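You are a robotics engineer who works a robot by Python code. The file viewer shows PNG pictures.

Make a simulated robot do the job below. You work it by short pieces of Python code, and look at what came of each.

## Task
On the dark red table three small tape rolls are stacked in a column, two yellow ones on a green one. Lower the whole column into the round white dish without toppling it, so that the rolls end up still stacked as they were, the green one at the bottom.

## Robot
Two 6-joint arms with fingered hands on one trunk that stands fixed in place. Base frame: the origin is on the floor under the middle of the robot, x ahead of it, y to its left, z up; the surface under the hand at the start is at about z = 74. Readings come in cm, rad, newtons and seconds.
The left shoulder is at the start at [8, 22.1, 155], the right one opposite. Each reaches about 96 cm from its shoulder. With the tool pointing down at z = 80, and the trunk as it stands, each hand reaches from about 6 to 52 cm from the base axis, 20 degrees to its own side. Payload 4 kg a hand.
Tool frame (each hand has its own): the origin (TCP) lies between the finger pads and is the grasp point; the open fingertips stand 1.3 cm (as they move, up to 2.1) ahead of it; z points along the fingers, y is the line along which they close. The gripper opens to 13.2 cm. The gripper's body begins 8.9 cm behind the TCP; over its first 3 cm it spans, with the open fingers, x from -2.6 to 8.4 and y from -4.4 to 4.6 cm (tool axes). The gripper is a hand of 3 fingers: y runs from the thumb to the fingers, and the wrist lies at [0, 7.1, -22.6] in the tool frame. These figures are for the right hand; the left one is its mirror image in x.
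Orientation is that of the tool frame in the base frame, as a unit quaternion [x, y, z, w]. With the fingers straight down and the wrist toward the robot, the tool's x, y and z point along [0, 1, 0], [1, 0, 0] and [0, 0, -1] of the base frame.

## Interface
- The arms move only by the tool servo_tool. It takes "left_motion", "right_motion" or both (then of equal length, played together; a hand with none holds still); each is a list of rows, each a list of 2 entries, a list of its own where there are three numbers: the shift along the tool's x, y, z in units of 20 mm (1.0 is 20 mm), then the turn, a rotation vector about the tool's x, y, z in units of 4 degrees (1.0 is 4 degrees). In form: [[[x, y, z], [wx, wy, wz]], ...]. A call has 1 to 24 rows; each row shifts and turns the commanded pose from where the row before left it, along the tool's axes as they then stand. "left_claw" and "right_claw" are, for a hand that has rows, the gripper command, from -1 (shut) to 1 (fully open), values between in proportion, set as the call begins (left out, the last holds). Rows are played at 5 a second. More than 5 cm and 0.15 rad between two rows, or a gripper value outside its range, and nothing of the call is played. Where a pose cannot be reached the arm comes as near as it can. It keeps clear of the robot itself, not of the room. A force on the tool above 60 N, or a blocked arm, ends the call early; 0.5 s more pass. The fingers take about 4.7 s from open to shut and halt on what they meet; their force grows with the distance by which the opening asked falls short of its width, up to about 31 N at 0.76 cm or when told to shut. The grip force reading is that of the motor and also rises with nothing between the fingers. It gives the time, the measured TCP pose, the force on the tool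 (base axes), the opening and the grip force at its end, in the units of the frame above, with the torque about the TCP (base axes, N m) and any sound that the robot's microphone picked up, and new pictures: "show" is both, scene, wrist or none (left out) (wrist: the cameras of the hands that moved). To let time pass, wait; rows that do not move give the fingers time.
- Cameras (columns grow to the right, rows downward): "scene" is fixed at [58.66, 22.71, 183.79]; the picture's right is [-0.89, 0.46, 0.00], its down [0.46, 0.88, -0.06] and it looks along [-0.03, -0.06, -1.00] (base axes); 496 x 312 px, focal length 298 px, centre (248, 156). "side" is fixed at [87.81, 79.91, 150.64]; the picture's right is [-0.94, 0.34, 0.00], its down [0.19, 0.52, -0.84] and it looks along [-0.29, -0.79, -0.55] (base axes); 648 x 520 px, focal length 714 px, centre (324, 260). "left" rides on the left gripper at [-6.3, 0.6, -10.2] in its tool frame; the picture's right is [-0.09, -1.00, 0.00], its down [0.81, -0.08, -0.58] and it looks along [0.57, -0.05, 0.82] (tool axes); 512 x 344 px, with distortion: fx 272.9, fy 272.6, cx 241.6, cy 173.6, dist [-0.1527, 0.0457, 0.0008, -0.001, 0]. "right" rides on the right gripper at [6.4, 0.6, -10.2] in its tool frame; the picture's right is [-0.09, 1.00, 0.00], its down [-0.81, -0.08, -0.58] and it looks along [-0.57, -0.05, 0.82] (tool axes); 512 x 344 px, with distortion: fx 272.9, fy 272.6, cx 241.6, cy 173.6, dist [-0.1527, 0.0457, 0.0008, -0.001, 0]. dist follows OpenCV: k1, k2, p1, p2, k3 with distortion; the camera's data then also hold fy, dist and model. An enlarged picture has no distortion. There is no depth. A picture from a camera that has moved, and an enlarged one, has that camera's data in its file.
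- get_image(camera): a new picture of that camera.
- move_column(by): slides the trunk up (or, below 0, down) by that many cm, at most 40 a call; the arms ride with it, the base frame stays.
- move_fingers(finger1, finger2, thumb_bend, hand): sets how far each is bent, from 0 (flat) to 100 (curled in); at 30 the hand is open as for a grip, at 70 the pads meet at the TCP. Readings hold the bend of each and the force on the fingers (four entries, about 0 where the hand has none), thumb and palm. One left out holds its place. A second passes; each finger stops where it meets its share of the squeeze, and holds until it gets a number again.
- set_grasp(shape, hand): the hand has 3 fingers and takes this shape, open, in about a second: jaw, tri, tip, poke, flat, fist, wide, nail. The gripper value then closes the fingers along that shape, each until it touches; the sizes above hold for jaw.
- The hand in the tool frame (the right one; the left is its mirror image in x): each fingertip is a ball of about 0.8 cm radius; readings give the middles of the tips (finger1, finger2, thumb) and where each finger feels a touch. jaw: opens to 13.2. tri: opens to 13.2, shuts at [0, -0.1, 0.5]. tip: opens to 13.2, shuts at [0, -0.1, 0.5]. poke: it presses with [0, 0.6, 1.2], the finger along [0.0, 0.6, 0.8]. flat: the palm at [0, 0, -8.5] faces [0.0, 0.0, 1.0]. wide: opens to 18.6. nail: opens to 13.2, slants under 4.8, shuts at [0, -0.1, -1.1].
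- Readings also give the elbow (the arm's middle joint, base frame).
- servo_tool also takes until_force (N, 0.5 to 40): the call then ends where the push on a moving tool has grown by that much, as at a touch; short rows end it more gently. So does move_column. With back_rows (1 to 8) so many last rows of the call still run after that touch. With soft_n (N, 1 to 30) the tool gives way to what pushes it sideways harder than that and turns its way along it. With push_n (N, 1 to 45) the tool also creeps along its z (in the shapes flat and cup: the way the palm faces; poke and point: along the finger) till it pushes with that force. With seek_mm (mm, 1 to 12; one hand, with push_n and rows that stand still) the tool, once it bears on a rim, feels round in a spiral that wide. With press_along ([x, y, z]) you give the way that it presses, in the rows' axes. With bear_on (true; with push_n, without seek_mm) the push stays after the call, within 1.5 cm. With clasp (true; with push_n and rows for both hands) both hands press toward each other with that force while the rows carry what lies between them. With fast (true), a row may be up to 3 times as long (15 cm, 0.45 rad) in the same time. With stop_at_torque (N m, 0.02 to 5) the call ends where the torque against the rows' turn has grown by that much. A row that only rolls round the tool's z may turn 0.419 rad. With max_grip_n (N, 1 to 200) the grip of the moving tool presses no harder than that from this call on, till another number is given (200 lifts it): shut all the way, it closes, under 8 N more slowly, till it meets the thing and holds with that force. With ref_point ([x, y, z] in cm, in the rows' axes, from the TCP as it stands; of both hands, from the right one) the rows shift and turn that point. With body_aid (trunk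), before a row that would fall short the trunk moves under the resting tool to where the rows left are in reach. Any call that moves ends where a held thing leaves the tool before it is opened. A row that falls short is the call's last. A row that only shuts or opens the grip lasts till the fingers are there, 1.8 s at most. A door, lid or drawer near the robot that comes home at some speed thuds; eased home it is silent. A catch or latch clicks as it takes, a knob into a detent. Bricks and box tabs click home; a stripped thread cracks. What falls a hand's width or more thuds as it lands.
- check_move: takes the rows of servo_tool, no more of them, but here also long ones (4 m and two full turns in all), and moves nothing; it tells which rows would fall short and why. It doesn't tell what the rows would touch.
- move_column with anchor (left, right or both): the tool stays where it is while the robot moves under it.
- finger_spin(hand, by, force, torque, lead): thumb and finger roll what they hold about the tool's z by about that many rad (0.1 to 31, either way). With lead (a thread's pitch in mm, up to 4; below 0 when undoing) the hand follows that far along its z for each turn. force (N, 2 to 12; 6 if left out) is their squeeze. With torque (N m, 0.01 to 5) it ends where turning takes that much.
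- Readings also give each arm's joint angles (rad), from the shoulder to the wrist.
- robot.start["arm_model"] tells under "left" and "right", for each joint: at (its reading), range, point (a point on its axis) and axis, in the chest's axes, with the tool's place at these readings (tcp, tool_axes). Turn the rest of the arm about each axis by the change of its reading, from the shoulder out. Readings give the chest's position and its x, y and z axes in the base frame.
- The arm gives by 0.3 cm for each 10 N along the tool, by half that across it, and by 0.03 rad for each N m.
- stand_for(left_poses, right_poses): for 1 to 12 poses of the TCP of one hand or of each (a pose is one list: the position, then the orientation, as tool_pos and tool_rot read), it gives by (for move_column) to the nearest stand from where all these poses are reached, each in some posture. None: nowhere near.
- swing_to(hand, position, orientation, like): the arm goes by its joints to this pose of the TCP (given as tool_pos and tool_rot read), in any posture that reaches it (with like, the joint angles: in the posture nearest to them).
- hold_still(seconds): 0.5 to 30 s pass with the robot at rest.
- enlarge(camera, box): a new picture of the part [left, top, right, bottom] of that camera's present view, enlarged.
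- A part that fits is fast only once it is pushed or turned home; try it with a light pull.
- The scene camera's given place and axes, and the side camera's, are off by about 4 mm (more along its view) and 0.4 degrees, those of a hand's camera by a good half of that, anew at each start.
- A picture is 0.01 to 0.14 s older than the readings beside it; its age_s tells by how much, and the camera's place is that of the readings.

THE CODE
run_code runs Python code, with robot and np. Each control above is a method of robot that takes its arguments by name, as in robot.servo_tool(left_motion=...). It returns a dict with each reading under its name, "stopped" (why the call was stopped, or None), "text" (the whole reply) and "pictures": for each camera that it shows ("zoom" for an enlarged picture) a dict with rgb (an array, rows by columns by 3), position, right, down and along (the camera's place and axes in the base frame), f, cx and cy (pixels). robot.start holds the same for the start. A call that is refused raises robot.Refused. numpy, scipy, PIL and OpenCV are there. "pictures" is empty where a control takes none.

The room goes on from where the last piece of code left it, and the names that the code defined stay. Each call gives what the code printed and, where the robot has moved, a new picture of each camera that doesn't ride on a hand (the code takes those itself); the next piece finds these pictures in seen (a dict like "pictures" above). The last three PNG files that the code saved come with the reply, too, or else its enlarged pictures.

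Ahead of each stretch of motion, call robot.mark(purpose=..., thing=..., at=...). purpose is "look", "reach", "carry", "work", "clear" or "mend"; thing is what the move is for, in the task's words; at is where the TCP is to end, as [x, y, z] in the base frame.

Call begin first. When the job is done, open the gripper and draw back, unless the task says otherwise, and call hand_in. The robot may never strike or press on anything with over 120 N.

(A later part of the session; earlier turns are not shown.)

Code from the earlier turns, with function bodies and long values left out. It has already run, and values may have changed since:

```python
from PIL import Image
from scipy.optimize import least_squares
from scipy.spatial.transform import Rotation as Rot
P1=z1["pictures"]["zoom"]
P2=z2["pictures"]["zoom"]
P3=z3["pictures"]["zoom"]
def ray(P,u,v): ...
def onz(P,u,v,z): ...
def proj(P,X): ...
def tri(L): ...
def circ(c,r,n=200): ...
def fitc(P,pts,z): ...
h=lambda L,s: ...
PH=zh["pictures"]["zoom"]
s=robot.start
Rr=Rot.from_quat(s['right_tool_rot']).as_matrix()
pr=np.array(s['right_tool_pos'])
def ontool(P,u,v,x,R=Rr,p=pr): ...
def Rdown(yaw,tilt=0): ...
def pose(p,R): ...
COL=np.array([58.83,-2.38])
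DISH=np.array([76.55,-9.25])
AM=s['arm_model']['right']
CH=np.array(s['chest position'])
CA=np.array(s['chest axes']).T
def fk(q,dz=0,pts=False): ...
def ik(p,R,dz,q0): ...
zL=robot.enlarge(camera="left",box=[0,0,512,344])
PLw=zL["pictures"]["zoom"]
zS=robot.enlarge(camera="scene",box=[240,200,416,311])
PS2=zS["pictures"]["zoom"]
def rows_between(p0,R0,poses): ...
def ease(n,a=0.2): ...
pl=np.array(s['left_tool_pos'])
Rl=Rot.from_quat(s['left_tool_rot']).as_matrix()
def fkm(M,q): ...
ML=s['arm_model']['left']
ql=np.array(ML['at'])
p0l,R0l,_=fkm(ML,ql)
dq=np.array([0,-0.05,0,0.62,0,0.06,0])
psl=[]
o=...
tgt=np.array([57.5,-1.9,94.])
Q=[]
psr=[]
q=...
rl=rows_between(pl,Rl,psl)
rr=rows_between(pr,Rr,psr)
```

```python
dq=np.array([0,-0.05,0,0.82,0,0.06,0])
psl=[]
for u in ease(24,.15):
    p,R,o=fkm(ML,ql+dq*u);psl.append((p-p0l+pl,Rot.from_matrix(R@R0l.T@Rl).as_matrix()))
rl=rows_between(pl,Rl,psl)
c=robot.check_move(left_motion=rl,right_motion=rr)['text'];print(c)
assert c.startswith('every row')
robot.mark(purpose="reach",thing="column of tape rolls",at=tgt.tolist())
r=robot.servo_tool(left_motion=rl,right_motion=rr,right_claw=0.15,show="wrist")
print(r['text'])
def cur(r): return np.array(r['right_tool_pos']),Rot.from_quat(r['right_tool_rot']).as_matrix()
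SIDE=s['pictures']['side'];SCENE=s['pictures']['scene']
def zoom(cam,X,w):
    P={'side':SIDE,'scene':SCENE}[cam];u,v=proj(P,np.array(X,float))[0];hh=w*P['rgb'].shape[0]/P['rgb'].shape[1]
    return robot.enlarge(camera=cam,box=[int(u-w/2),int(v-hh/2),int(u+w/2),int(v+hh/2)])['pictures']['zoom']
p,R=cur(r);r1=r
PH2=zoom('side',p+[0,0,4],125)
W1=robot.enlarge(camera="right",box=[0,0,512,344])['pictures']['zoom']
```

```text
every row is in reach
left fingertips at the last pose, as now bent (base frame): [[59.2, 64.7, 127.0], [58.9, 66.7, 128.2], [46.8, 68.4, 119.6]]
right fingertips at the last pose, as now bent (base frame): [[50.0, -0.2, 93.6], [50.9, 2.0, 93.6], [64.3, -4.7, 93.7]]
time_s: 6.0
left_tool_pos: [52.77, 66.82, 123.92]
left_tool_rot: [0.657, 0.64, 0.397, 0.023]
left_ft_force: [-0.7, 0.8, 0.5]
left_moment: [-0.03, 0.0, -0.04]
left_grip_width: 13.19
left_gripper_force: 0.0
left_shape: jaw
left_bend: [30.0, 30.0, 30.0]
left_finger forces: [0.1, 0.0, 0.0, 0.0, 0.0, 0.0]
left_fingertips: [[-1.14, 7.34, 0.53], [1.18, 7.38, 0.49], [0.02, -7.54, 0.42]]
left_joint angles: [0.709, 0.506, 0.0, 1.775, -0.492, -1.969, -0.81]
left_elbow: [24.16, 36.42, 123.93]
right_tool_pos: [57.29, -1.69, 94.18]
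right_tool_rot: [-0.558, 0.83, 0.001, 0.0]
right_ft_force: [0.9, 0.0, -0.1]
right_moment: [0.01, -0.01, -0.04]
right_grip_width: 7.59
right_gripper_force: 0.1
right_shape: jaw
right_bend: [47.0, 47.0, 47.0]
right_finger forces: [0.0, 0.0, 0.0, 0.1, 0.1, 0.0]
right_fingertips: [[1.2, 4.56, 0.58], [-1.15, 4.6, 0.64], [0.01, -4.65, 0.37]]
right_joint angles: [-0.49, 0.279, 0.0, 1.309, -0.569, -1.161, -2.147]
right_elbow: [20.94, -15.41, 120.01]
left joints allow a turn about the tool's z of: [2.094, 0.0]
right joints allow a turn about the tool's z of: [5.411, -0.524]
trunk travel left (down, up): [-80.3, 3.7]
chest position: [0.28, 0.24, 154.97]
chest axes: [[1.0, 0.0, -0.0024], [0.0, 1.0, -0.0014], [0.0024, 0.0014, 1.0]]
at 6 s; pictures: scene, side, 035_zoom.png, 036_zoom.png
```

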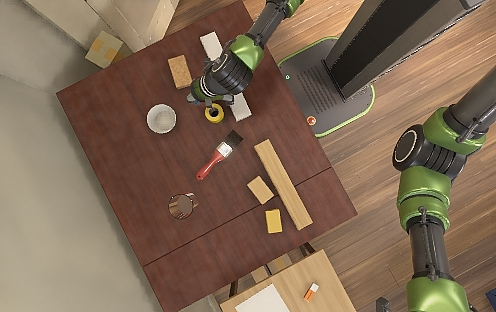

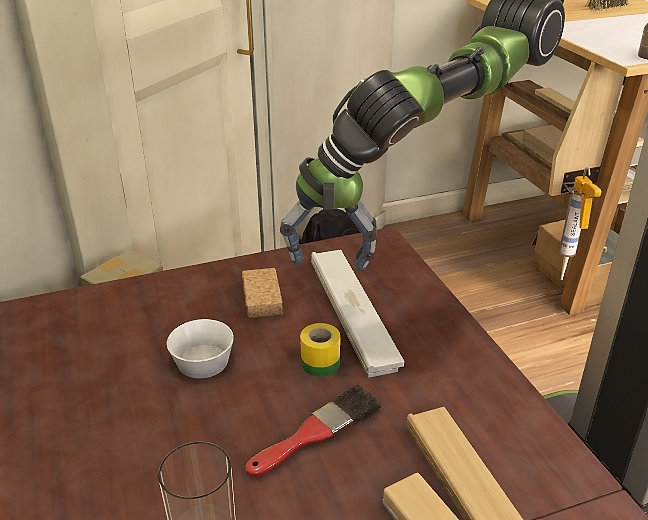

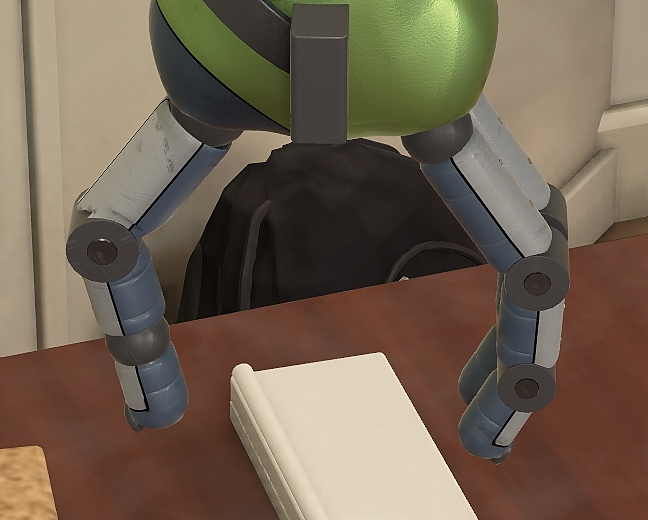

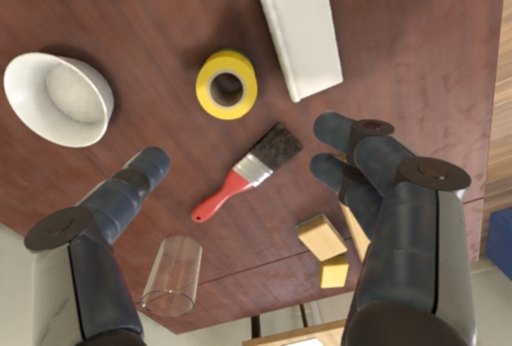

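```python
o=lambda u,v,x:ontool(PH2,u,v,x,R,p)
print('f2 tip',o(483,436,-1.2),'dip',o(527,389,-2.15),'pip',o(537,284,-2.25),'mcp',o(438,130,-1.2),'nail',o(503,460,-1.2))
print('th tip',o(160,402,0),'dip',o(138,336,0),'pip',o(99,251,-1.15),'mcp',o(205,110,0),'nail',o(128,420,0))
for n,a,b in (('th tip',(160,402),(153,163)),('th dip',(138,336),(131,184)),('f2 tip',(483,436),(324,167))):
    X,e=tri([(PH2,*a),(W1,*b)]);print(n,np.round(R.T@(X-p),2),np.round(e,2))
ow=lambda u,v,x:ontool(W1,u,v,x,R,p)
print('wrist: f1 tip',ow(330,128,1.2),'dip',ow(373,126,2.15),'pip',ow(435,171,2.25),'th pip',ow(59,225,1.15),'th dip',ow(131,184,0),'th tip',ow(153,163,0))
W1a=robot.enlarge(camera="right",box=[165,25,285,115])['pictures']['zoom']
W1b=robot.enlarge(camera="right",box=[0,35,170,150])['pictures']['zoom']
```

```text
f2 tip [-1.2   4.47  0.79] dip [-2.15  5.61 -1.41] pip [-2.25  5.77 -4.82] mcp [-1.2   3.03 -8.88] nail [-1.2   5.05  1.59]
th tip [ 0.   -4.62  0.66] dip [ 0.   -5.18 -1.52] pip [-1.15 -6.07 -4.94] mcp [ 0.   -3.21 -8.71] nail [ 0.   -5.54  1.29]
th tip [ 0.17 -4.71  0.73] [0.08 0.08]
th dip [ 0.33 -5.19 -1.3 ] [0.03 0.03]
f2 tip [-1.06  4.44  0.9 ] [0.04 0.04]
wrist: f1 tip [1.2  4.48 1.  ] dip [ 2.15  5.41 -1.13] pip [ 2.25  5.58 -4.51] th pip [ 1.15 -6.09 -4.52] th dip [ 0.   -5.46 -0.83] th tip [ 0.   -4.93  1.  ]
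at 6 s; pictures: 038_zoom.png, 039_zoom.png
```

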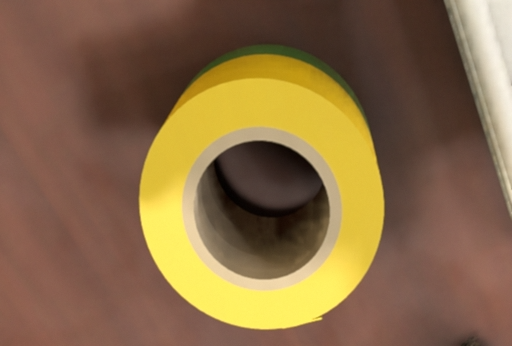

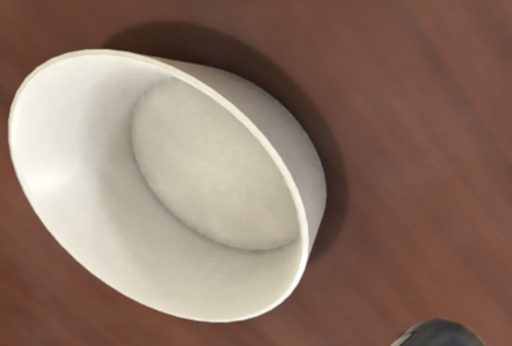

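```python
from scipy.ndimage import map_coordinates,gaussian_filter
def edges(P,c,r,win=7,angs=None,chan=None,sign=0):
    im=P['rgb'].astype(float)
    g=im.mean(2) if chan is None else im@np.array(chan,float)
    g=gaussian_filter(g,0.8);out=[]
    for a in (np.linspace(0,2*np.pi,72,endpoint=False) if angs is None else angs):
        X=lambda a:np.array([c[0]+r*np.cos(a),c[1]+r*np.sin(a),c[2]])
        u=proj(P,X(a))[0];t=proj(P,X(a+.01))[0]-u;n=np.array([t[1],-t[0]])/np.linalg.norm(t)
        if n@(u-proj(P,np.array(c,float))[0])<0:n=-n
        ss=np.arange(-win,win+.01,.25);pt=u+ss[:,None]*n
        if pt.min()<1 or pt[:,0].max()>g.shape[1]-2 or pt[:,1].max()>g.shape[0]-2: continue
        v=np.gradient(map_coordinates(g,[pt[:,1]-.5,pt[:,0]-.5],order=3))
        k=np.argmax(np.abs(v) if sign==0 else sign*v);out.append(pt[k])
    return np.array(out)
def fitr(P,pts,z):
    Q=np.array([onz(P,u,v,z) for u,v in pts])[:,:2]
    r=least_squares(lambda p:np.linalg.norm(Q-p[:2],axis=1)-p[2],[*Q.mean(0),3],loss='cauchy',f_scale=.03)
    return r.x,np.median(np.abs(r.fun))
for z in (79,79.3,79.6,79.9):
    print(z,fitc(W1a,[(139,200),(384,208),(262,78),(265,329)],z),fitc(W1b,[(8,130),(90,49),(310,235),(220,322),(200,83),(80,269)],z-1.2))
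Y=[.5,.5,-1]
OBS=[]
for nm,P,c in (('side',P1,[58.55,-2.23]),('scene',P3,[59.11,-2.52]),('w',W1a,fitc(W1a,[(139,200),(384,208),(262,78),(265,329)],79.3)[0])):
    e=edges(P,[c[0],c[1],79.3],1.73,win=4,sign=1);print(nm,'hole',fitr(P,e,79.3));OBS.append((nm,P,'hole',e))
for nm,P,c in (('side',P2,[76.27,-9.15,5.23]),('scene',P3,[76.82,-9.36,5.25]),('w',W1b,fitc(W1b,[(8,130),(90,49),(310,235),(220,322),(200,83),(80,269)],78.1)[0])):
    e=edges(P,[c[0],c[1],78.1],c[2],win=3,sign=-1);print(nm,'rim',fitr(P,e,78.1));OBS.append((nm,P,'rim',e))
for nm,P,rr_,uv in (('start',PH,s,[(147,466),None,(506,392)]),('now',PH2,r1,[None,(483,436),(160,402)])):
    pp,RR=cur(rr_)
    for t,u in zip(rr_['right_fingertips'],uv):
        if u: print(nm,proj(P,pp+RR@np.array(t))[0]-u,P['f'])
for t,u in zip(r1['right_fingertips'],[(330,128),(324,167),(153,163)]): print('w',proj(W1,p+R@np.array(t))[0]-u)
```

```text
79 (array([58.87, -1.95,  3.15]), np.float64(0.0)) (array([76.78, -8.96,  5.33]), np.float64(0.111))
79.3 (array([58.82, -2.01,  3.11]), np.float64(0.0)) (array([76.53, -8.94,  5.26]), np.float64(0.109))
79.6 (array([58.77, -2.08,  3.07]), np.float64(0.0)) (array([76.27, -8.92,  5.2 ]), np.float64(0.108))
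79.9 (array([58.71, -2.15,  3.04]), np.float64(0.0)) (array([76.02, -8.91,  5.14]), np.float64(0.107))
side hole (array([58.54965072, -2.2322796 ,  1.7422485 ]), np.float64(0.0023428960439810798))
scene hole (array([59.11642938, -2.51309769,  1.73062818]), np.float64(0.004297787559856325))
w hole (array([58.82041123, -2.0028222 ,  1.72708047]), np.float64(0.002497071497306713))
side rim (array([76.25851153, -9.13238009,  5.22724572]), np.float64(0.005645432276590867))
scene rim (array([76.8189292 , -9.37007453,  5.23135989]), np.float64(0.007595880140470079))
w rim (array([76.44599398, -8.95553393,  5.22691953]), np.float64(0.005634491837759992))
start [-3.71196818 -5.47967867] 3095.5
start [-1.23166085 -6.3511489 ] 3095.5
now [ 4.60871887 -5.69648917] 3703.2
now [-1.50169114 -8.98939582] 3703.2
w [4.44963954 3.45265605]
w [5.01720347 3.74741368]
w [1.57124693 5.81576496]
at 6 s; pictures: none, as the robot has not moved
```

```python
COL=np.array([58.8,-2.1]);DISH=COL+[17.68,-6.9]
def brief(r):
    print({k:r[k] for k in ('stopped','time_s','right_tool_pos','right_tool_rot','right_ft_force','right_moment','right_grip_width','right_gripper_force','right_finger forces','right_fingertips','right_joint angles','chest position','left_tool_pos','left_ft_force') if k in r})
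    print([l for l in r['text'].split('\n') if not l.startswith(('left','right_','time_s','chest','trunk','right joints'))], [l for l in r['text'].split('\n') if 'touch' in l])
robot.mark(purpose="reach",thing="column of tape rolls",at=[58.8,-2.1,75.6])
r=robot.move_column(by=-30,anchor="right");brief(r)
p,R=cur(r)
RG=Rdown(158,1.5)
print('tip heights',[(RG@np.array(t))[2] for t in r['right_fingertips']],[(Rdown(158,-1.5)@np.array(t))[2] for t in r['right_fingertips']])
```

```text
{'stopped': None, 'time_s': 11.0, 'right_tool_pos': [57.29, -1.71, 94.21], 'right_tool_rot': [-0.558, 0.83, 0.001, 0.0], 'right_ft_force': [-0.1, -0.3, -0.4], 'right_moment': [0.0, 0.01, -0.01], 'right_grip_width': 7.59, 'right_gripper_force': 0.1, 'right_finger forces': [0.0, 0.0, 0.1, 0.0, 0.1, 0.0], 'right_fingertips': [[1.2, 4.56, 0.58], [-1.15, 4.6, 0.64], [0.01, -4.65, 0.37]], 'right_joint angles': [-0.49, 0.524, 0.0, 1.864, -0.539, -1.848, -2.56], 'chest position': [0.28, 0.2, 125.19], 'left_tool_pos': [52.89, 66.76, 94.18], 'left_ft_force': [0.2, -0.1, 0.1]}
[] []
tip heights [np.float64(-0.6991681327697248), np.float64(-0.7601946502005732), np.float64(-0.248150400609346)] [np.float64(-0.46043436420192163), np.float64(-0.5193667257681401), np.float64(-0.49159601987256635)]
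at 11 s; pictures: scene, side
```

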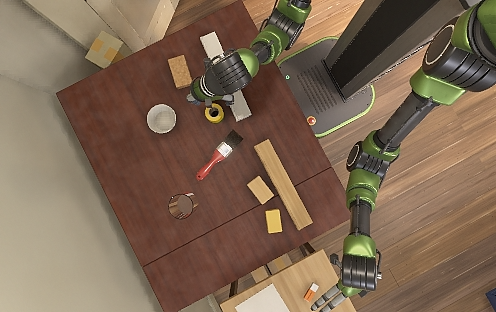

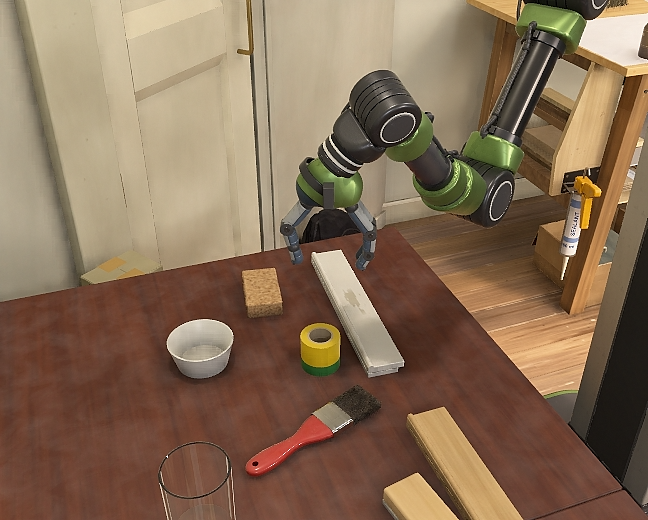

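```python
RG=Rdown(158,-1.5)
from scipy.spatial.transform import Slerp
def sl(R0,R1,u): return Slerp([0,1],Rot.from_matrix([R0,R1]))(min(1,max(0,u))).as_matrix()
sm=lambda u:(lambda v:v*v*(3-2*v))(min(1,max(0,u)))
tg=np.array([*COL,77.4]);ps=[]
for u in ease(14,.35):
    w=sm(u/0.7);ps.append((np.r_[p[:2]+(tg-p)[:2]*w,p[2]+(tg[2]-p[2])*u],sl(R,RG,w)))
rows=rows_between(p,R,ps)
c=robot.check_move(right_motion=rows)['text'];print(c);assert c.startswith('every')
r=robot.servo_tool(right_motion=rows);brief(r);r2=r
p,R=cur(r);print(np.degrees(Rot.from_matrix(RG.T@R).as_rotvec()))
S2=zoom('side',[*COL,78],108)
W2=robot.enlarge(camera="right",box=[110,60,380,242])['pictures']['zoom']
```

```text
every row is in reach
right fingertips at the last pose, as now bent (base frame): [[54.2, -1.7, 76.8], [55.0, 0.6, 76.8], [63.2, -4.0, 76.8]]
{'stopped': None, 'time_s': 14.1, 'right_tool_pos': [59.04, -2.35, 77.39], 'right_tool_rot': [-0.562, 0.827, 0.006, -0.008], 'right_ft_force': [0.6, -0.3, -0.9], 'right_moment': [-0.01, 0.0, 0.01], 'right_grip_width': 7.59, 'right_gripper_force': 0.0, 'right_finger forces': [0.0, 0.0, 0.1, 0.1, 0.1, 0.0], 'right_fingertips': [[1.2, 4.56, 0.58], [-1.15, 4.6, 0.64], [0.01, -4.65, 0.37]], 'right_joint angles': [-0.463, 0.354, 0.0, 1.588, -0.492, -1.461, -2.37], 'chest position': [0.27, 0.19, 125.2], 'left_tool_pos': [52.92, 66.84, 94.09], 'left_ft_force': [-0.1, -0.4, -0.5]}
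[] []
[ 0.41726511  0.38072696 -0.392319  ]
at 14 s; pictures: scene, side, 044_zoom.png, 045_zoom.png
```

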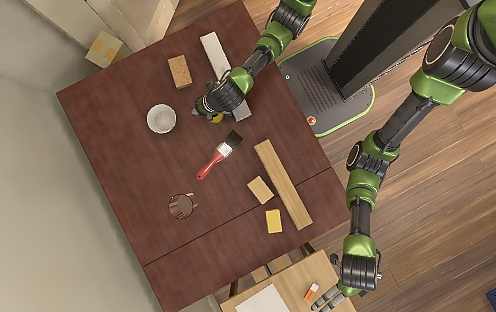

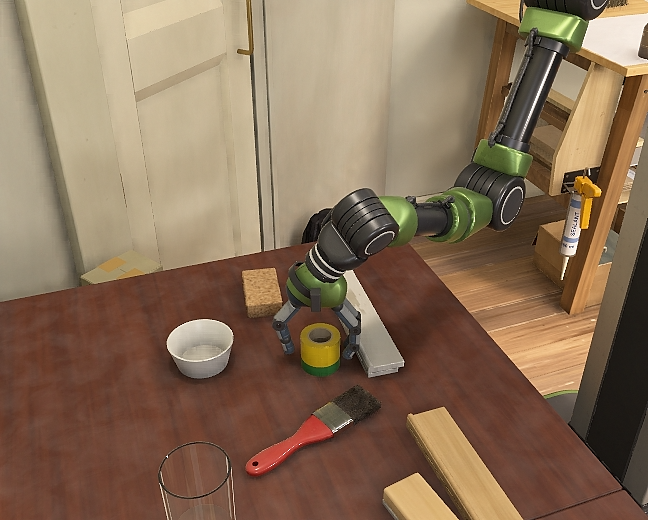

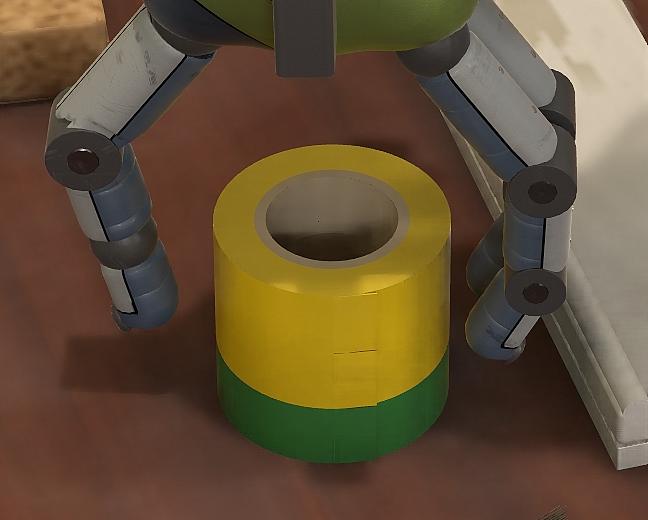

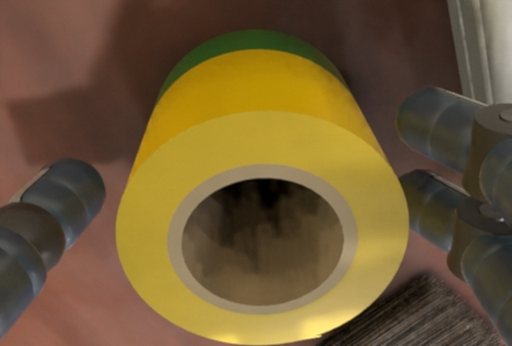

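```python
from PIL import ImageDraw
def overlay(P,r,name,circles=(),sc=2,gain=1.5):
    im=Image.fromarray(np.clip(P['rgb']*gain,0,255).astype('uint8')).resize((P['rgb'].shape[1]*sc,P['rgb'].shape[0]*sc),Image.LANCZOS);d=ImageDraw.Draw(im)
    pp,RR=cur(r)
    for t in r['right_fingertips']:
        X=pp+RR@np.array(t);u=proj(P,X)[0]*sc;rad=.8*P['f']/((X-P['position'])@P['along'])*sc
        d.ellipse([u[0]-rad,u[1]-rad,u[0]+rad,u[1]+rad],outline=(255,0,0))
    for c,rad in circles: d.line([tuple(x) for x in proj(P,circ(c,rad))*sc],fill=(0,255,255))
    im.save(name)
for z in (79.0,79.2,79.4,79.6):
    c0=fitc(W2,[(181,243),(343,240),(262,178),(263,305)],z)[0]
    e=edges(W2,[c0[0],c0[1],z],c0[2],win=4,sign=1);print(z,fitr(W2,e,z))
eW2=e
for z in (73.4,73.6,73.8):
    print(z,fitc(W2,[(160,92),(185,57),(215,38),(250,30),(290,37),(322,58),(343,86)],z),fitc(W2,[(160,100),(190,68),(220,54),(252,49),(295,57),(325,74),(348,97)],z+1.9))
overlay(S2,r2,'a.png',[([58.55,-2.23,z],3.13) for z in (73.6,75.5,79.3)])
overlay(W2,r2,'b.png',[([58.8,-2.1,z],3.13) for z in (73.6,75.5,79.3)],sc=3)
```

```text
79.0 (array([58.9007207 , -1.72670477,  1.82513384]), np.float64(0.0027246544364463166))
79.2 (array([58.83832107, -1.87275298,  1.78250319]), np.float64(0.00305130492560024))
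79.4 (array([58.77616395, -2.01885745,  1.74034286]), np.float64(0.002071753942847865))
79.6 (array([58.71447082, -2.16655867,  1.69778043]), np.float64(0.0025670274779654445))
73.4 (array([58.85, -2.01,  3.09]), np.float64(0.02)) (array([58.85, -2.07,  3.05]), np.float64(0.022))
73.6 (array([58.82, -2.1 ,  3.04]), np.float64(0.02)) (array([58.8 , -2.17,  3.  ]), np.float64(0.022))
73.8 (array([58.78, -2.18,  3.  ]), np.float64(0.02)) (array([58.76, -2.26,  2.95]), np.float64(0.022))
at 14 s; pictures: a.png, b.png
```

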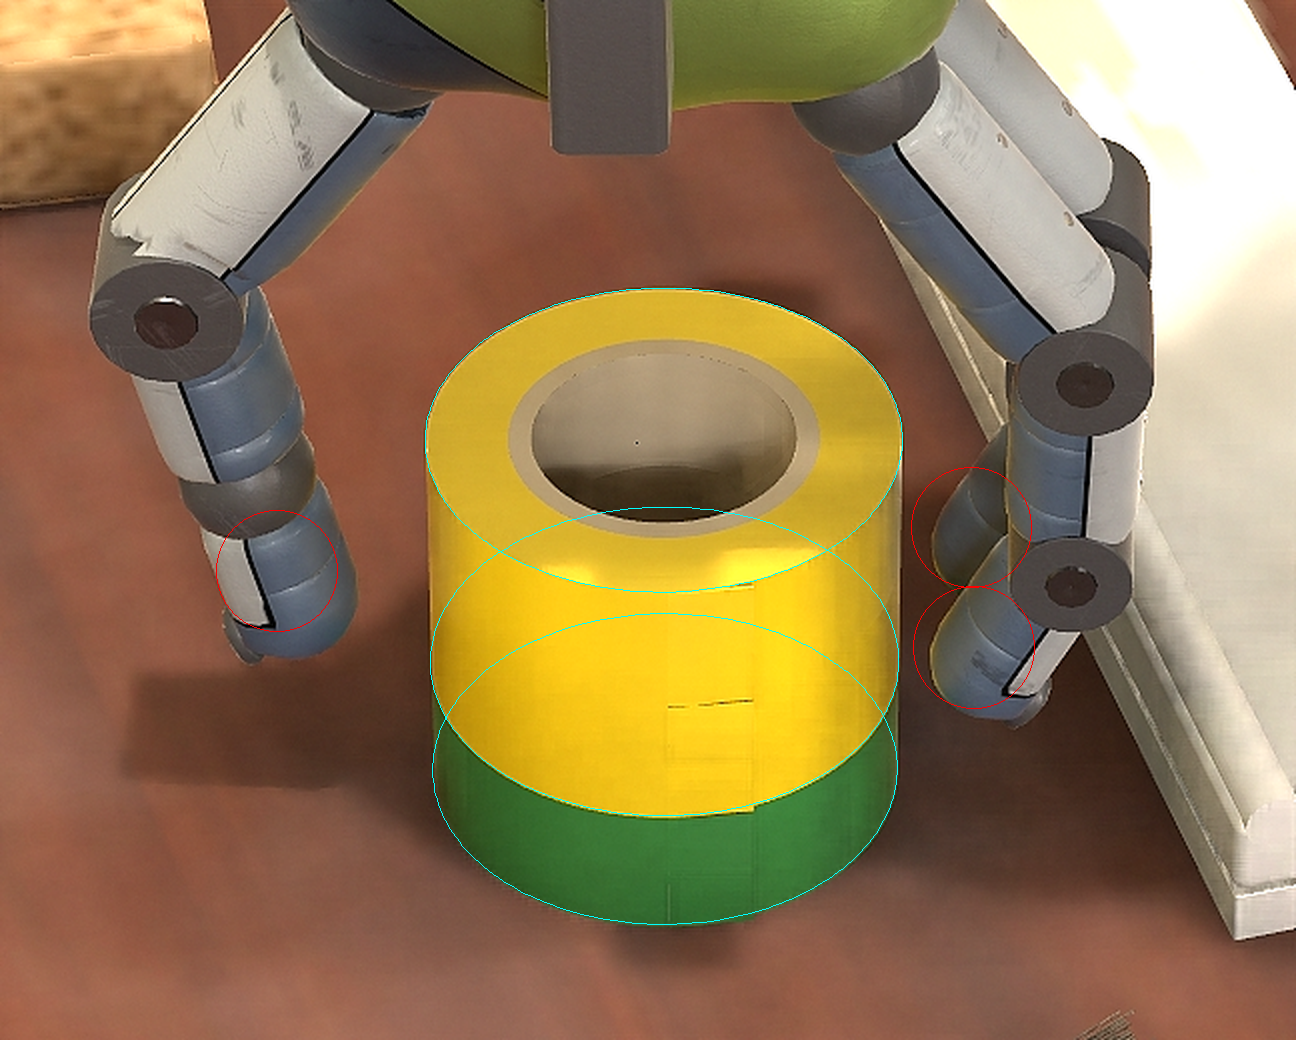

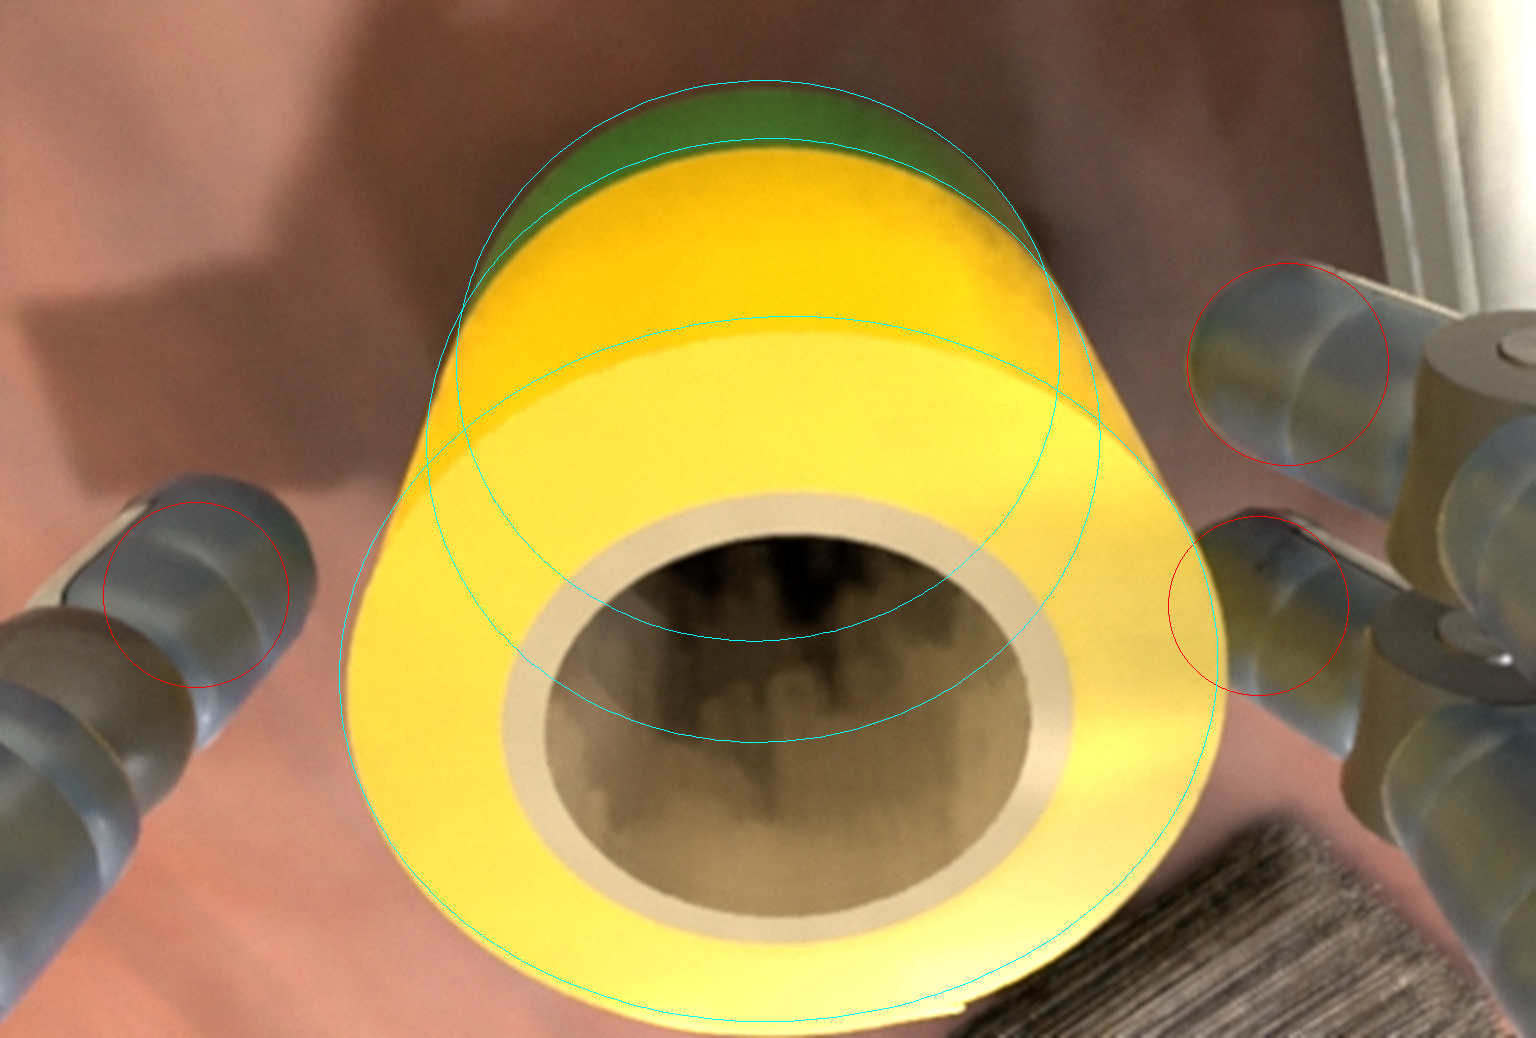

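```python
COL=np.array([58.77,-2.03]);DISH=COL+[17.68,-6.9]
tg=np.array([*(COL-0.03*RG[:2,1]),75.76])
ps=[(np.r_[p[:2]+(tg-p)[:2]*sm(u/.7),p[2]+(tg[2]-p[2])*u],R) for u in ease(4,.4)]
r=robot.servo_tool(right_motion=rows_between(p,R,ps),right_claw=2*7.0/13.2-1);brief(r);r3=r
p,R=cur(r);print('tips',[np.round(p+R@np.array(t),2) for t in r['right_fingertips']],'col in tool',R.T@(np.r_[COL,75.25]-p))
S3=zoom('side',[*COL,78],108)
W3=robot.enlarge(camera="right",box=[110,90,380,272])['pictures']['zoom']
```

```text
{'stopped': None, 'time_s': 15.3, 'right_tool_pos': [58.5, -1.69, 75.76], 'right_tool_rot': [-0.562, 0.827, 0.006, -0.008], 'right_ft_force': [0.6, 0.1, -0.4], 'right_moment': [0.0, 0.02, 0.01], 'right_grip_width': 6.91, 'right_gripper_force': 0.0, 'right_finger forces': [0.0, 0.0, 0.1, 0.0, 0.0, 0.1], 'right_fingertips': [[1.24, 4.33, 0.53], [-1.21, 4.29, 0.52], [0.05, -4.42, 0.48]], 'right_joint angles': [-0.473, 0.34, 0.0, 1.56, -0.499, -1.431, -2.34], 'chest position': [0.26, 0.18, 125.19], 'left_tool_pos': [52.92, 66.83, 94.09], 'left_ft_force': [-0.3, 0.3, 0.5]}
[] []
tips [array([54.01, -1.25, 75.32]), array([54.95,  1.01, 75.31]), array([62.58, -3.36, 75.2 ])] col in tool [ 0.21342179 -0.38580662  0.50418686]
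at 15 s; pictures: scene, side, 048_zoom.png, 049_zoom.png
```

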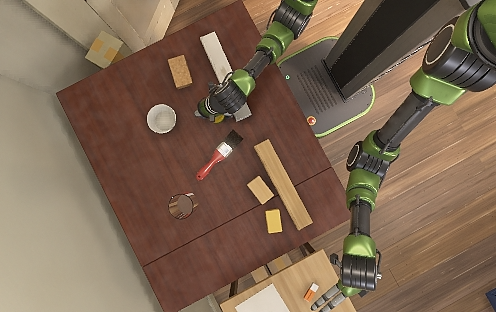

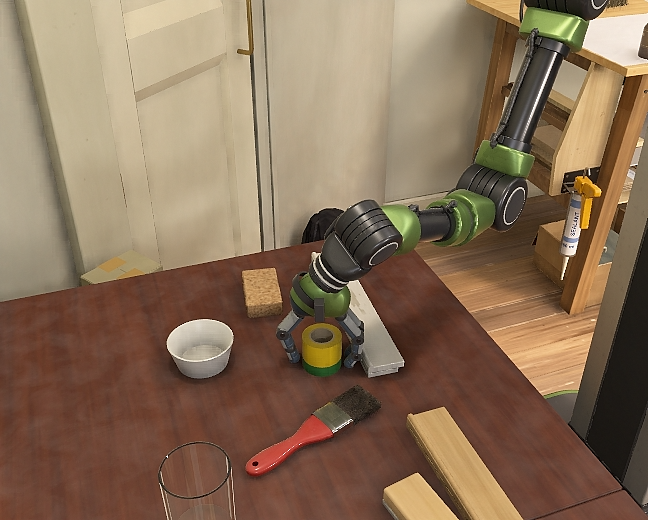

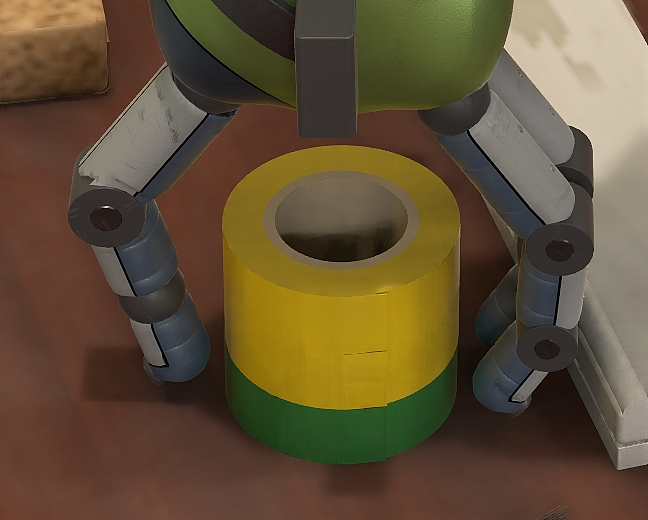

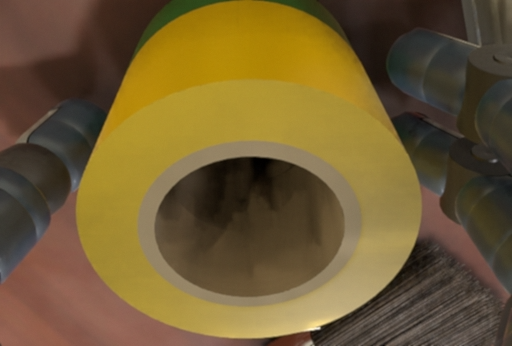

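```python
g=robot.get_image(camera="right");print(g['text']);print(g.keys())
def toolfromcam(P,P0=r2,W=None):
    Rc=np.c_[P['right'],P['down'],P['along']]
    S0=s['pictures']['right'];Rc0=np.c_[S0['right'],S0['down'],S0['along']]
    Rt=Rot.from_matrix(Rc@Rc0.T@Rr).as_matrix()
    return P['position']-Rt@Rr.T@(S0['position']-pr),Rt
for nm,P in (('W1',W1),('W2',W2),('W3',W3),('now',g['pictures']['right'])): print(nm,toolfromcam(P)[0])
W4=robot.enlarge(camera="right",box=[110,90,380,272])['pictures']['zoom']
S4=zoom('side',[58.8,-2.1,78],108)
for P in (W3,W4):
  for z in (79.3,79.4,79.5):
    c0=fitc(P,[(155,228),(345,226),(250,157),(250,297)],z)[0]
    e=edges(P,[c0[0],c0[1],z],c0[2],win=7,sign=1);print(z,fitr(P,e,z))
for P in (S2,S3,S4):
    e=edges(P,[58.45,-2.2,79.3],1.73,win=8,sign=1);print(fitr(P,e,79.3),P['cx'],P['cy'])
```

```text
taken
dict_keys(['stopped', 'text', 'taken', 'pictures'])
W1 [57.3123209  -1.92658385 93.98988795]
W2 [58.90664985 -2.38330247 77.34226322]
W3 [58.55412233 -1.86506012 75.68586536]
now [58.55412233 -1.86506012 75.68586536]
79.3 (array([58.61512477, -1.79543972,  1.75981777]), np.float64(0.002398502591730911))
79.4 (array([58.57312123, -1.88194759,  1.73307517]), np.float64(0.002577822651541606))
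79.5 (array([58.53201736, -1.96774606,  1.70683291]), np.float64(0.002240579891650607))
79.3 (array([58.61445041, -1.79572454,  1.75968921]), np.float64(0.0023707351937918286))
79.4 (array([58.57320928, -1.88181976,  1.73329583]), np.float64(0.0028329946552012597))
79.5 (array([58.53204761, -1.96729772,  1.70697623]), np.float64(0.0024307783928372295))
(array([58.54737146, -2.23247807,  1.7434059 ]), np.float64(0.00495660133837883)) 353.9 -233.1
(array([58.32835886, -2.12313895,  1.74745939]), np.float64(0.004033127132503478)) 353.9 -233.1
(array([58.3287547 , -2.12228   ,  1.74691318]), np.float64(0.003915726595011049)) 353.9 -233.1
at 15 s; pictures: 052_zoom.png, 053_zoom.png
```

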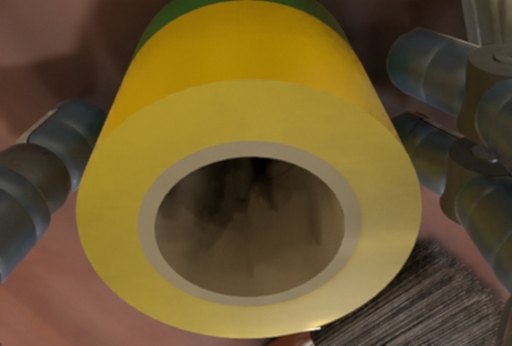

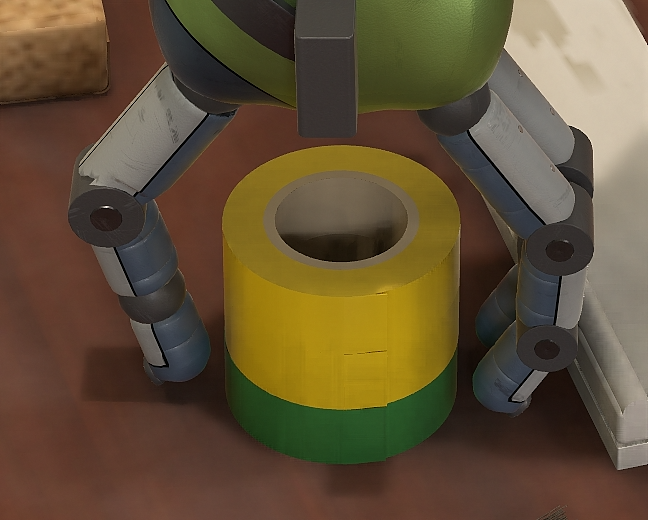

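```python
Z=[[0,0,0],[0,0,0]]
r=robot.servo_tool(right_motion=[Z]*4,right_claw=-1,max_grip_n=7);brief(r);r4=r
def settled():
    return toolfromcam(robot.get_image(camera="right")['pictures']['right'])
p,R=settled();print(p,[np.round(p+R@np.array(t),2) for t in r['right_fingertips']])
W5=robot.enlarge(camera="right",box=[110,70,380,272])['pictures']['zoom']
S5=zoom('side',[58.8,-2.1,78],108)
```

```text
{'stopped': None, 'time_s': 17.1, 'right_tool_pos': [58.52, -1.71, 75.75], 'right_tool_rot': [-0.561, 0.828, 0.006, -0.008], 'right_ft_force': [0.4, -0.6, -0.1], 'right_moment': [0.01, -0.05, 0.05], 'right_grip_width': 5.46, 'right_gripper_force': 7.0, 'right_finger forces': [3.4, 3.0, 0.1, 0.1, 6.4, 0.0], 'right_fingertips': [[1.19, 3.63, 0.55], [-1.23, 3.53, 0.5], [-0.01, -3.57, 0.39]], 'right_joint angles': [-0.473, 0.34, 0.0, 1.56, -0.499, -1.429, -2.34], 'chest position': [0.27, 0.19, 125.19], 'left_tool_pos': [52.92, 66.83, 94.09], 'left_ft_force': [0.7, -0.4, -0.4]}
[] ['right_touch: [[1.1, 2.94, 0.47], [-0.93, 2.84, 0.48], [0.06, -2.9, 0.41]]']
[58.56812576 -1.89216815 75.67851102] [array([54.75, -1.66, 75.2 ]), array([55.73,  0.56, 75.24]), array([61.88, -3.2 , 75.22])]
at 17 s; pictures: scene, side, 056_zoom.png, 057_zoom.png
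```

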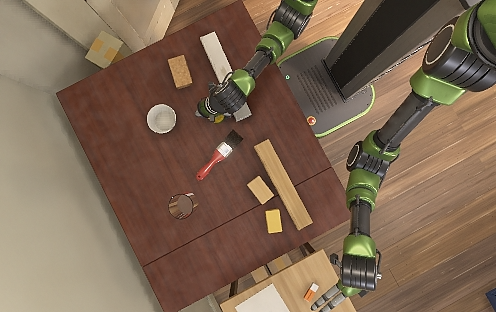

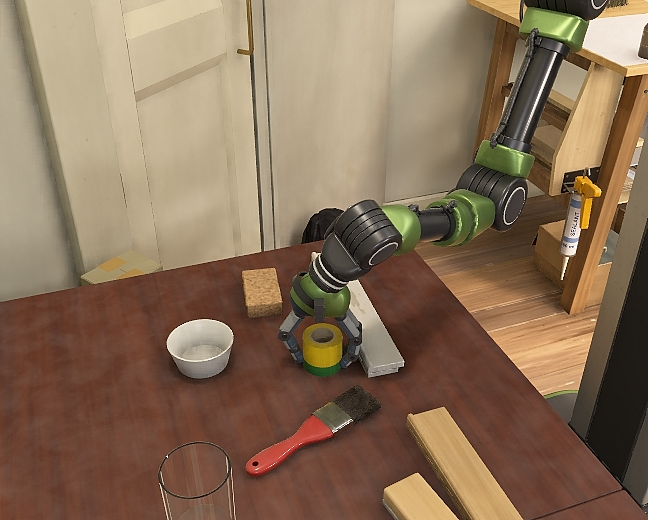

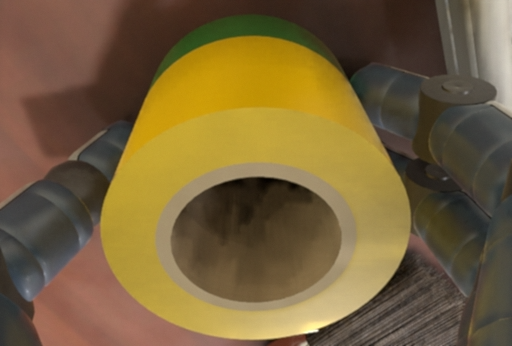

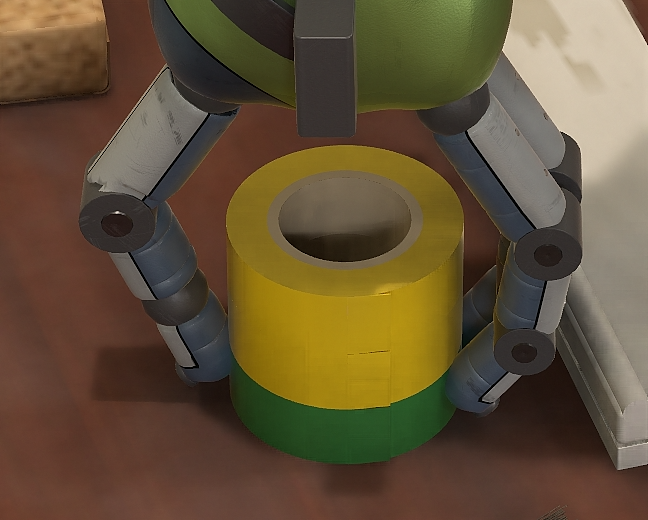

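```python
def coltop(P,guess):
    c=np.array(guess,float);e=edges(P,c,1.73,win=8,sign=1)
    for it in range(2):
        zs=np.arange(c[2]-.6,c[2]+.6,.04);F=[fitr(P,e,z)[0] for z in zs];k=np.argmin([abs(f[2]-1.735) for f in F])
        c=np.r_[F[k][:2],zs[k]];e=edges(P,c,1.735,win=3,sign=1)
    return c,fitr(P,e,c[2])[1]
c5,e=coltop(W5,[58.5,-1.85,79.4]);TOP=R.T@(c5-p);print(c5,e,TOP)
def mj(n):
    t=np.arange(1,n+1)/n;return t**3*(10-15*t+6*t*t)
robot.mark(purpose="carry",thing="column of tape rolls",at=[76.5,-9.0,78.3])
ps=[(p+np.array([0,0,3.5])*u,R) for u in mj(7)]
r=robot.servo_tool(right_motion=rows_between(p,R,ps));brief(r);r5=r
p,R=settled()
W6=robot.enlarge(camera="right",box=[110,70,380,272])['pictures']['zoom']
c6,e=coltop(W6,p+R@TOP);print(p,c6,e,R.T@(c6-p))
S6=zoom('side',[58.8,-2.1,80],108)
```

```text
[58.48956542 -1.8457963  79.4       ] 0.0024165540119052142 [-1.11918413e-03  1.59905297e-01 -3.71917079e+00]
{'stopped': None, 'time_s': 18.8, 'right_tool_pos': [58.62, -2.0, 79.26], 'right_tool_rot': [-0.561, 0.827, 0.01, -0.009], 'right_ft_force': [0.4, -0.3, -1.7], 'right_moment': [0.02, -0.02, -0.02], 'right_grip_width': 5.46, 'right_gripper_force': 6.4, 'right_finger forces': [3.5, 2.8, 0.0, 0.1, 6.2, 0.1], 'right_fingertips': [[1.19, 3.63, 0.55], [-1.23, 3.53, 0.5], [-0.01, -3.57, 0.39]], 'right_joint angles': [-0.466, 0.368, 0.0, 1.625, -0.485, -1.515, -2.389], 'chest position': [0.27, 0.19, 125.19], 'left_tool_pos': [52.93, 66.84, 94.08], 'left_ft_force': [0.2, 0.1, -0.1]}
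[] ['right_touch: [[1.11, 3.0, 0.49], [-0.86, 2.87, 0.54], [0.08, -2.83, 0.41]]']
[58.71312747 -1.93903409 79.28087439] [58.66412899 -1.93196834 83.00314959] 0.004975748406691238 [ 0.02067234  0.15943368 -3.71913121]
at 19 s; pictures: scene, side, 061_zoom.png, 062_zoom.png
```

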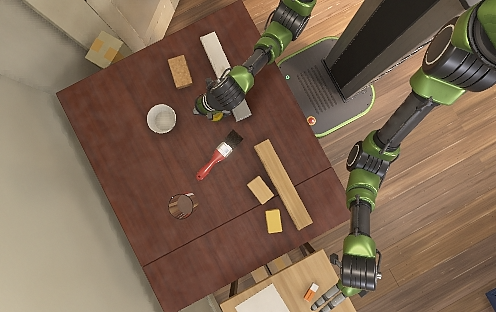

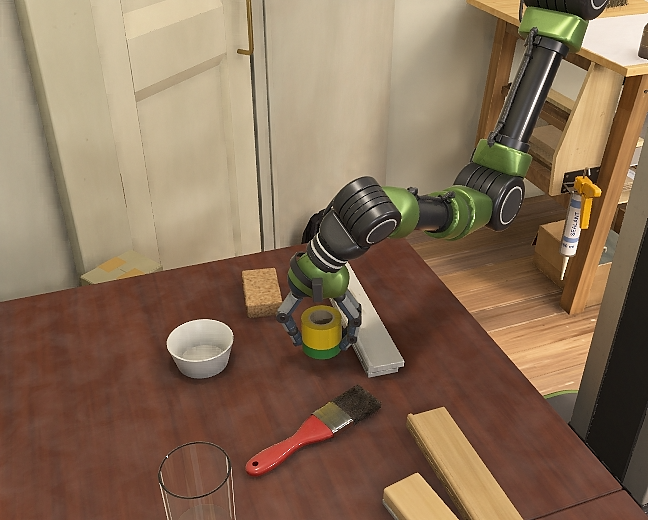

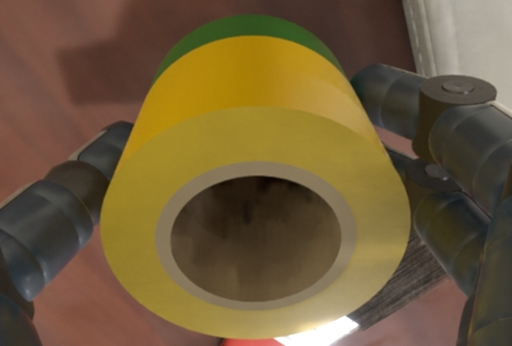

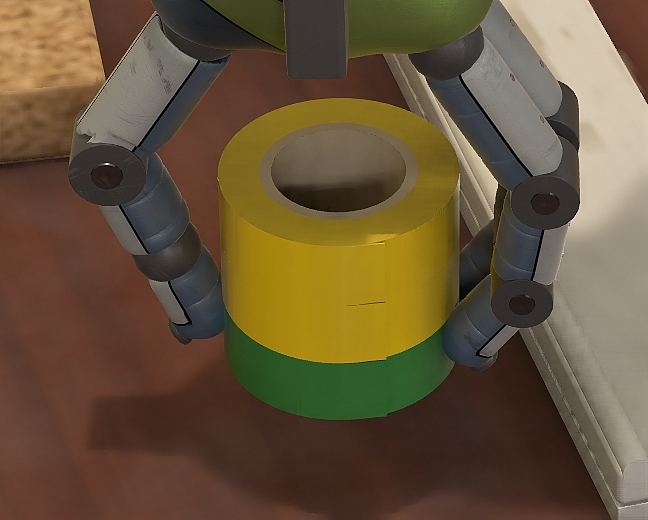

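```python
p=(p+np.array(r['right_tool_pos']))/2
tg=np.array([*(DISH-0.1*R[:2,1]),80.8])
n=20;t=np.arange(1,n+1)/n
m=lambda v:(lambda t:t**3*(10-15*t+6*t*t))(np.clip(v,0,1))
ps=[(np.r_[p[:2]+(tg-p)[:2]*m(tt/0.95),p[2]+(82.6-p[2])*sm(tt/.4)+(tg[2]-82.6)*sm((tt-.65)/.35)],R) for tt in t]
rows=rows_between(p,R,ps)
c=robot.check_move(right_motion=rows)['text'];print(c);assert c.startswith('every')
r=robot.servo_tool(right_motion=rows);brief(r);r6=r
p,R=settled()
W7=robot.enlarge(camera="right",box=[100,50,400,272])['pictures']['zoom']
c7,e=coltop(W7,p+R@TOP);print(p,c7,e,R.T@(c7-p))
S7=zoom('side',[*DISH,80],108)
C7=zoom('scene',[*DISH,79],83)
```

```text
every row is in reach
right fingertips at the last pose, as now bent (base frame): [[72.7, -8.8, 80.4], [73.7, -6.6, 80.4], [79.8, -10.3, 80.3]]
{'stopped': None, 'time_s': 23.2, 'right_tool_pos': [76.53, -9.09, 80.7], 'right_tool_rot': [-0.561, 0.827, 0.01, -0.009], 'right_ft_force': [-0.4, -0.5, -1.5], 'right_moment': [-0.01, -0.01, -0.01], 'right_grip_width': 5.46, 'right_gripper_force': 7.2, 'right_finger forces': [3.2, 2.7, 0.1, 0.0, 6.2, 0.1], 'right_fingertips': [[1.19, 3.63, 0.55], [-1.23, 3.53, 0.5], [-0.01, -3.57, 0.39]], 'right_joint angles': [-0.241, 0.806, 0.0, 0.923, -0.401, -1.185, -2.475], 'chest position': [0.53, 0.1, 125.23], 'left_tool_pos': [52.93, 66.83, 94.08], 'left_ft_force': [-0.1, -0.1, -1.0]}
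[] ['right_touch: [[1.1, 3.05, 0.53], [-0.87, 2.86, 0.46], [0.07, -2.89, 0.41]]']
[76.48626526 -9.07204222 80.71999392] [76.43725364 -9.06531271 84.44224944] 0.005666312130573781 [ 0.02158138  0.15796259 -3.71916867]
at 23 s; pictures: scene, side, 067_zoom.png, 068_zoom.png, 069_zoom.png
```

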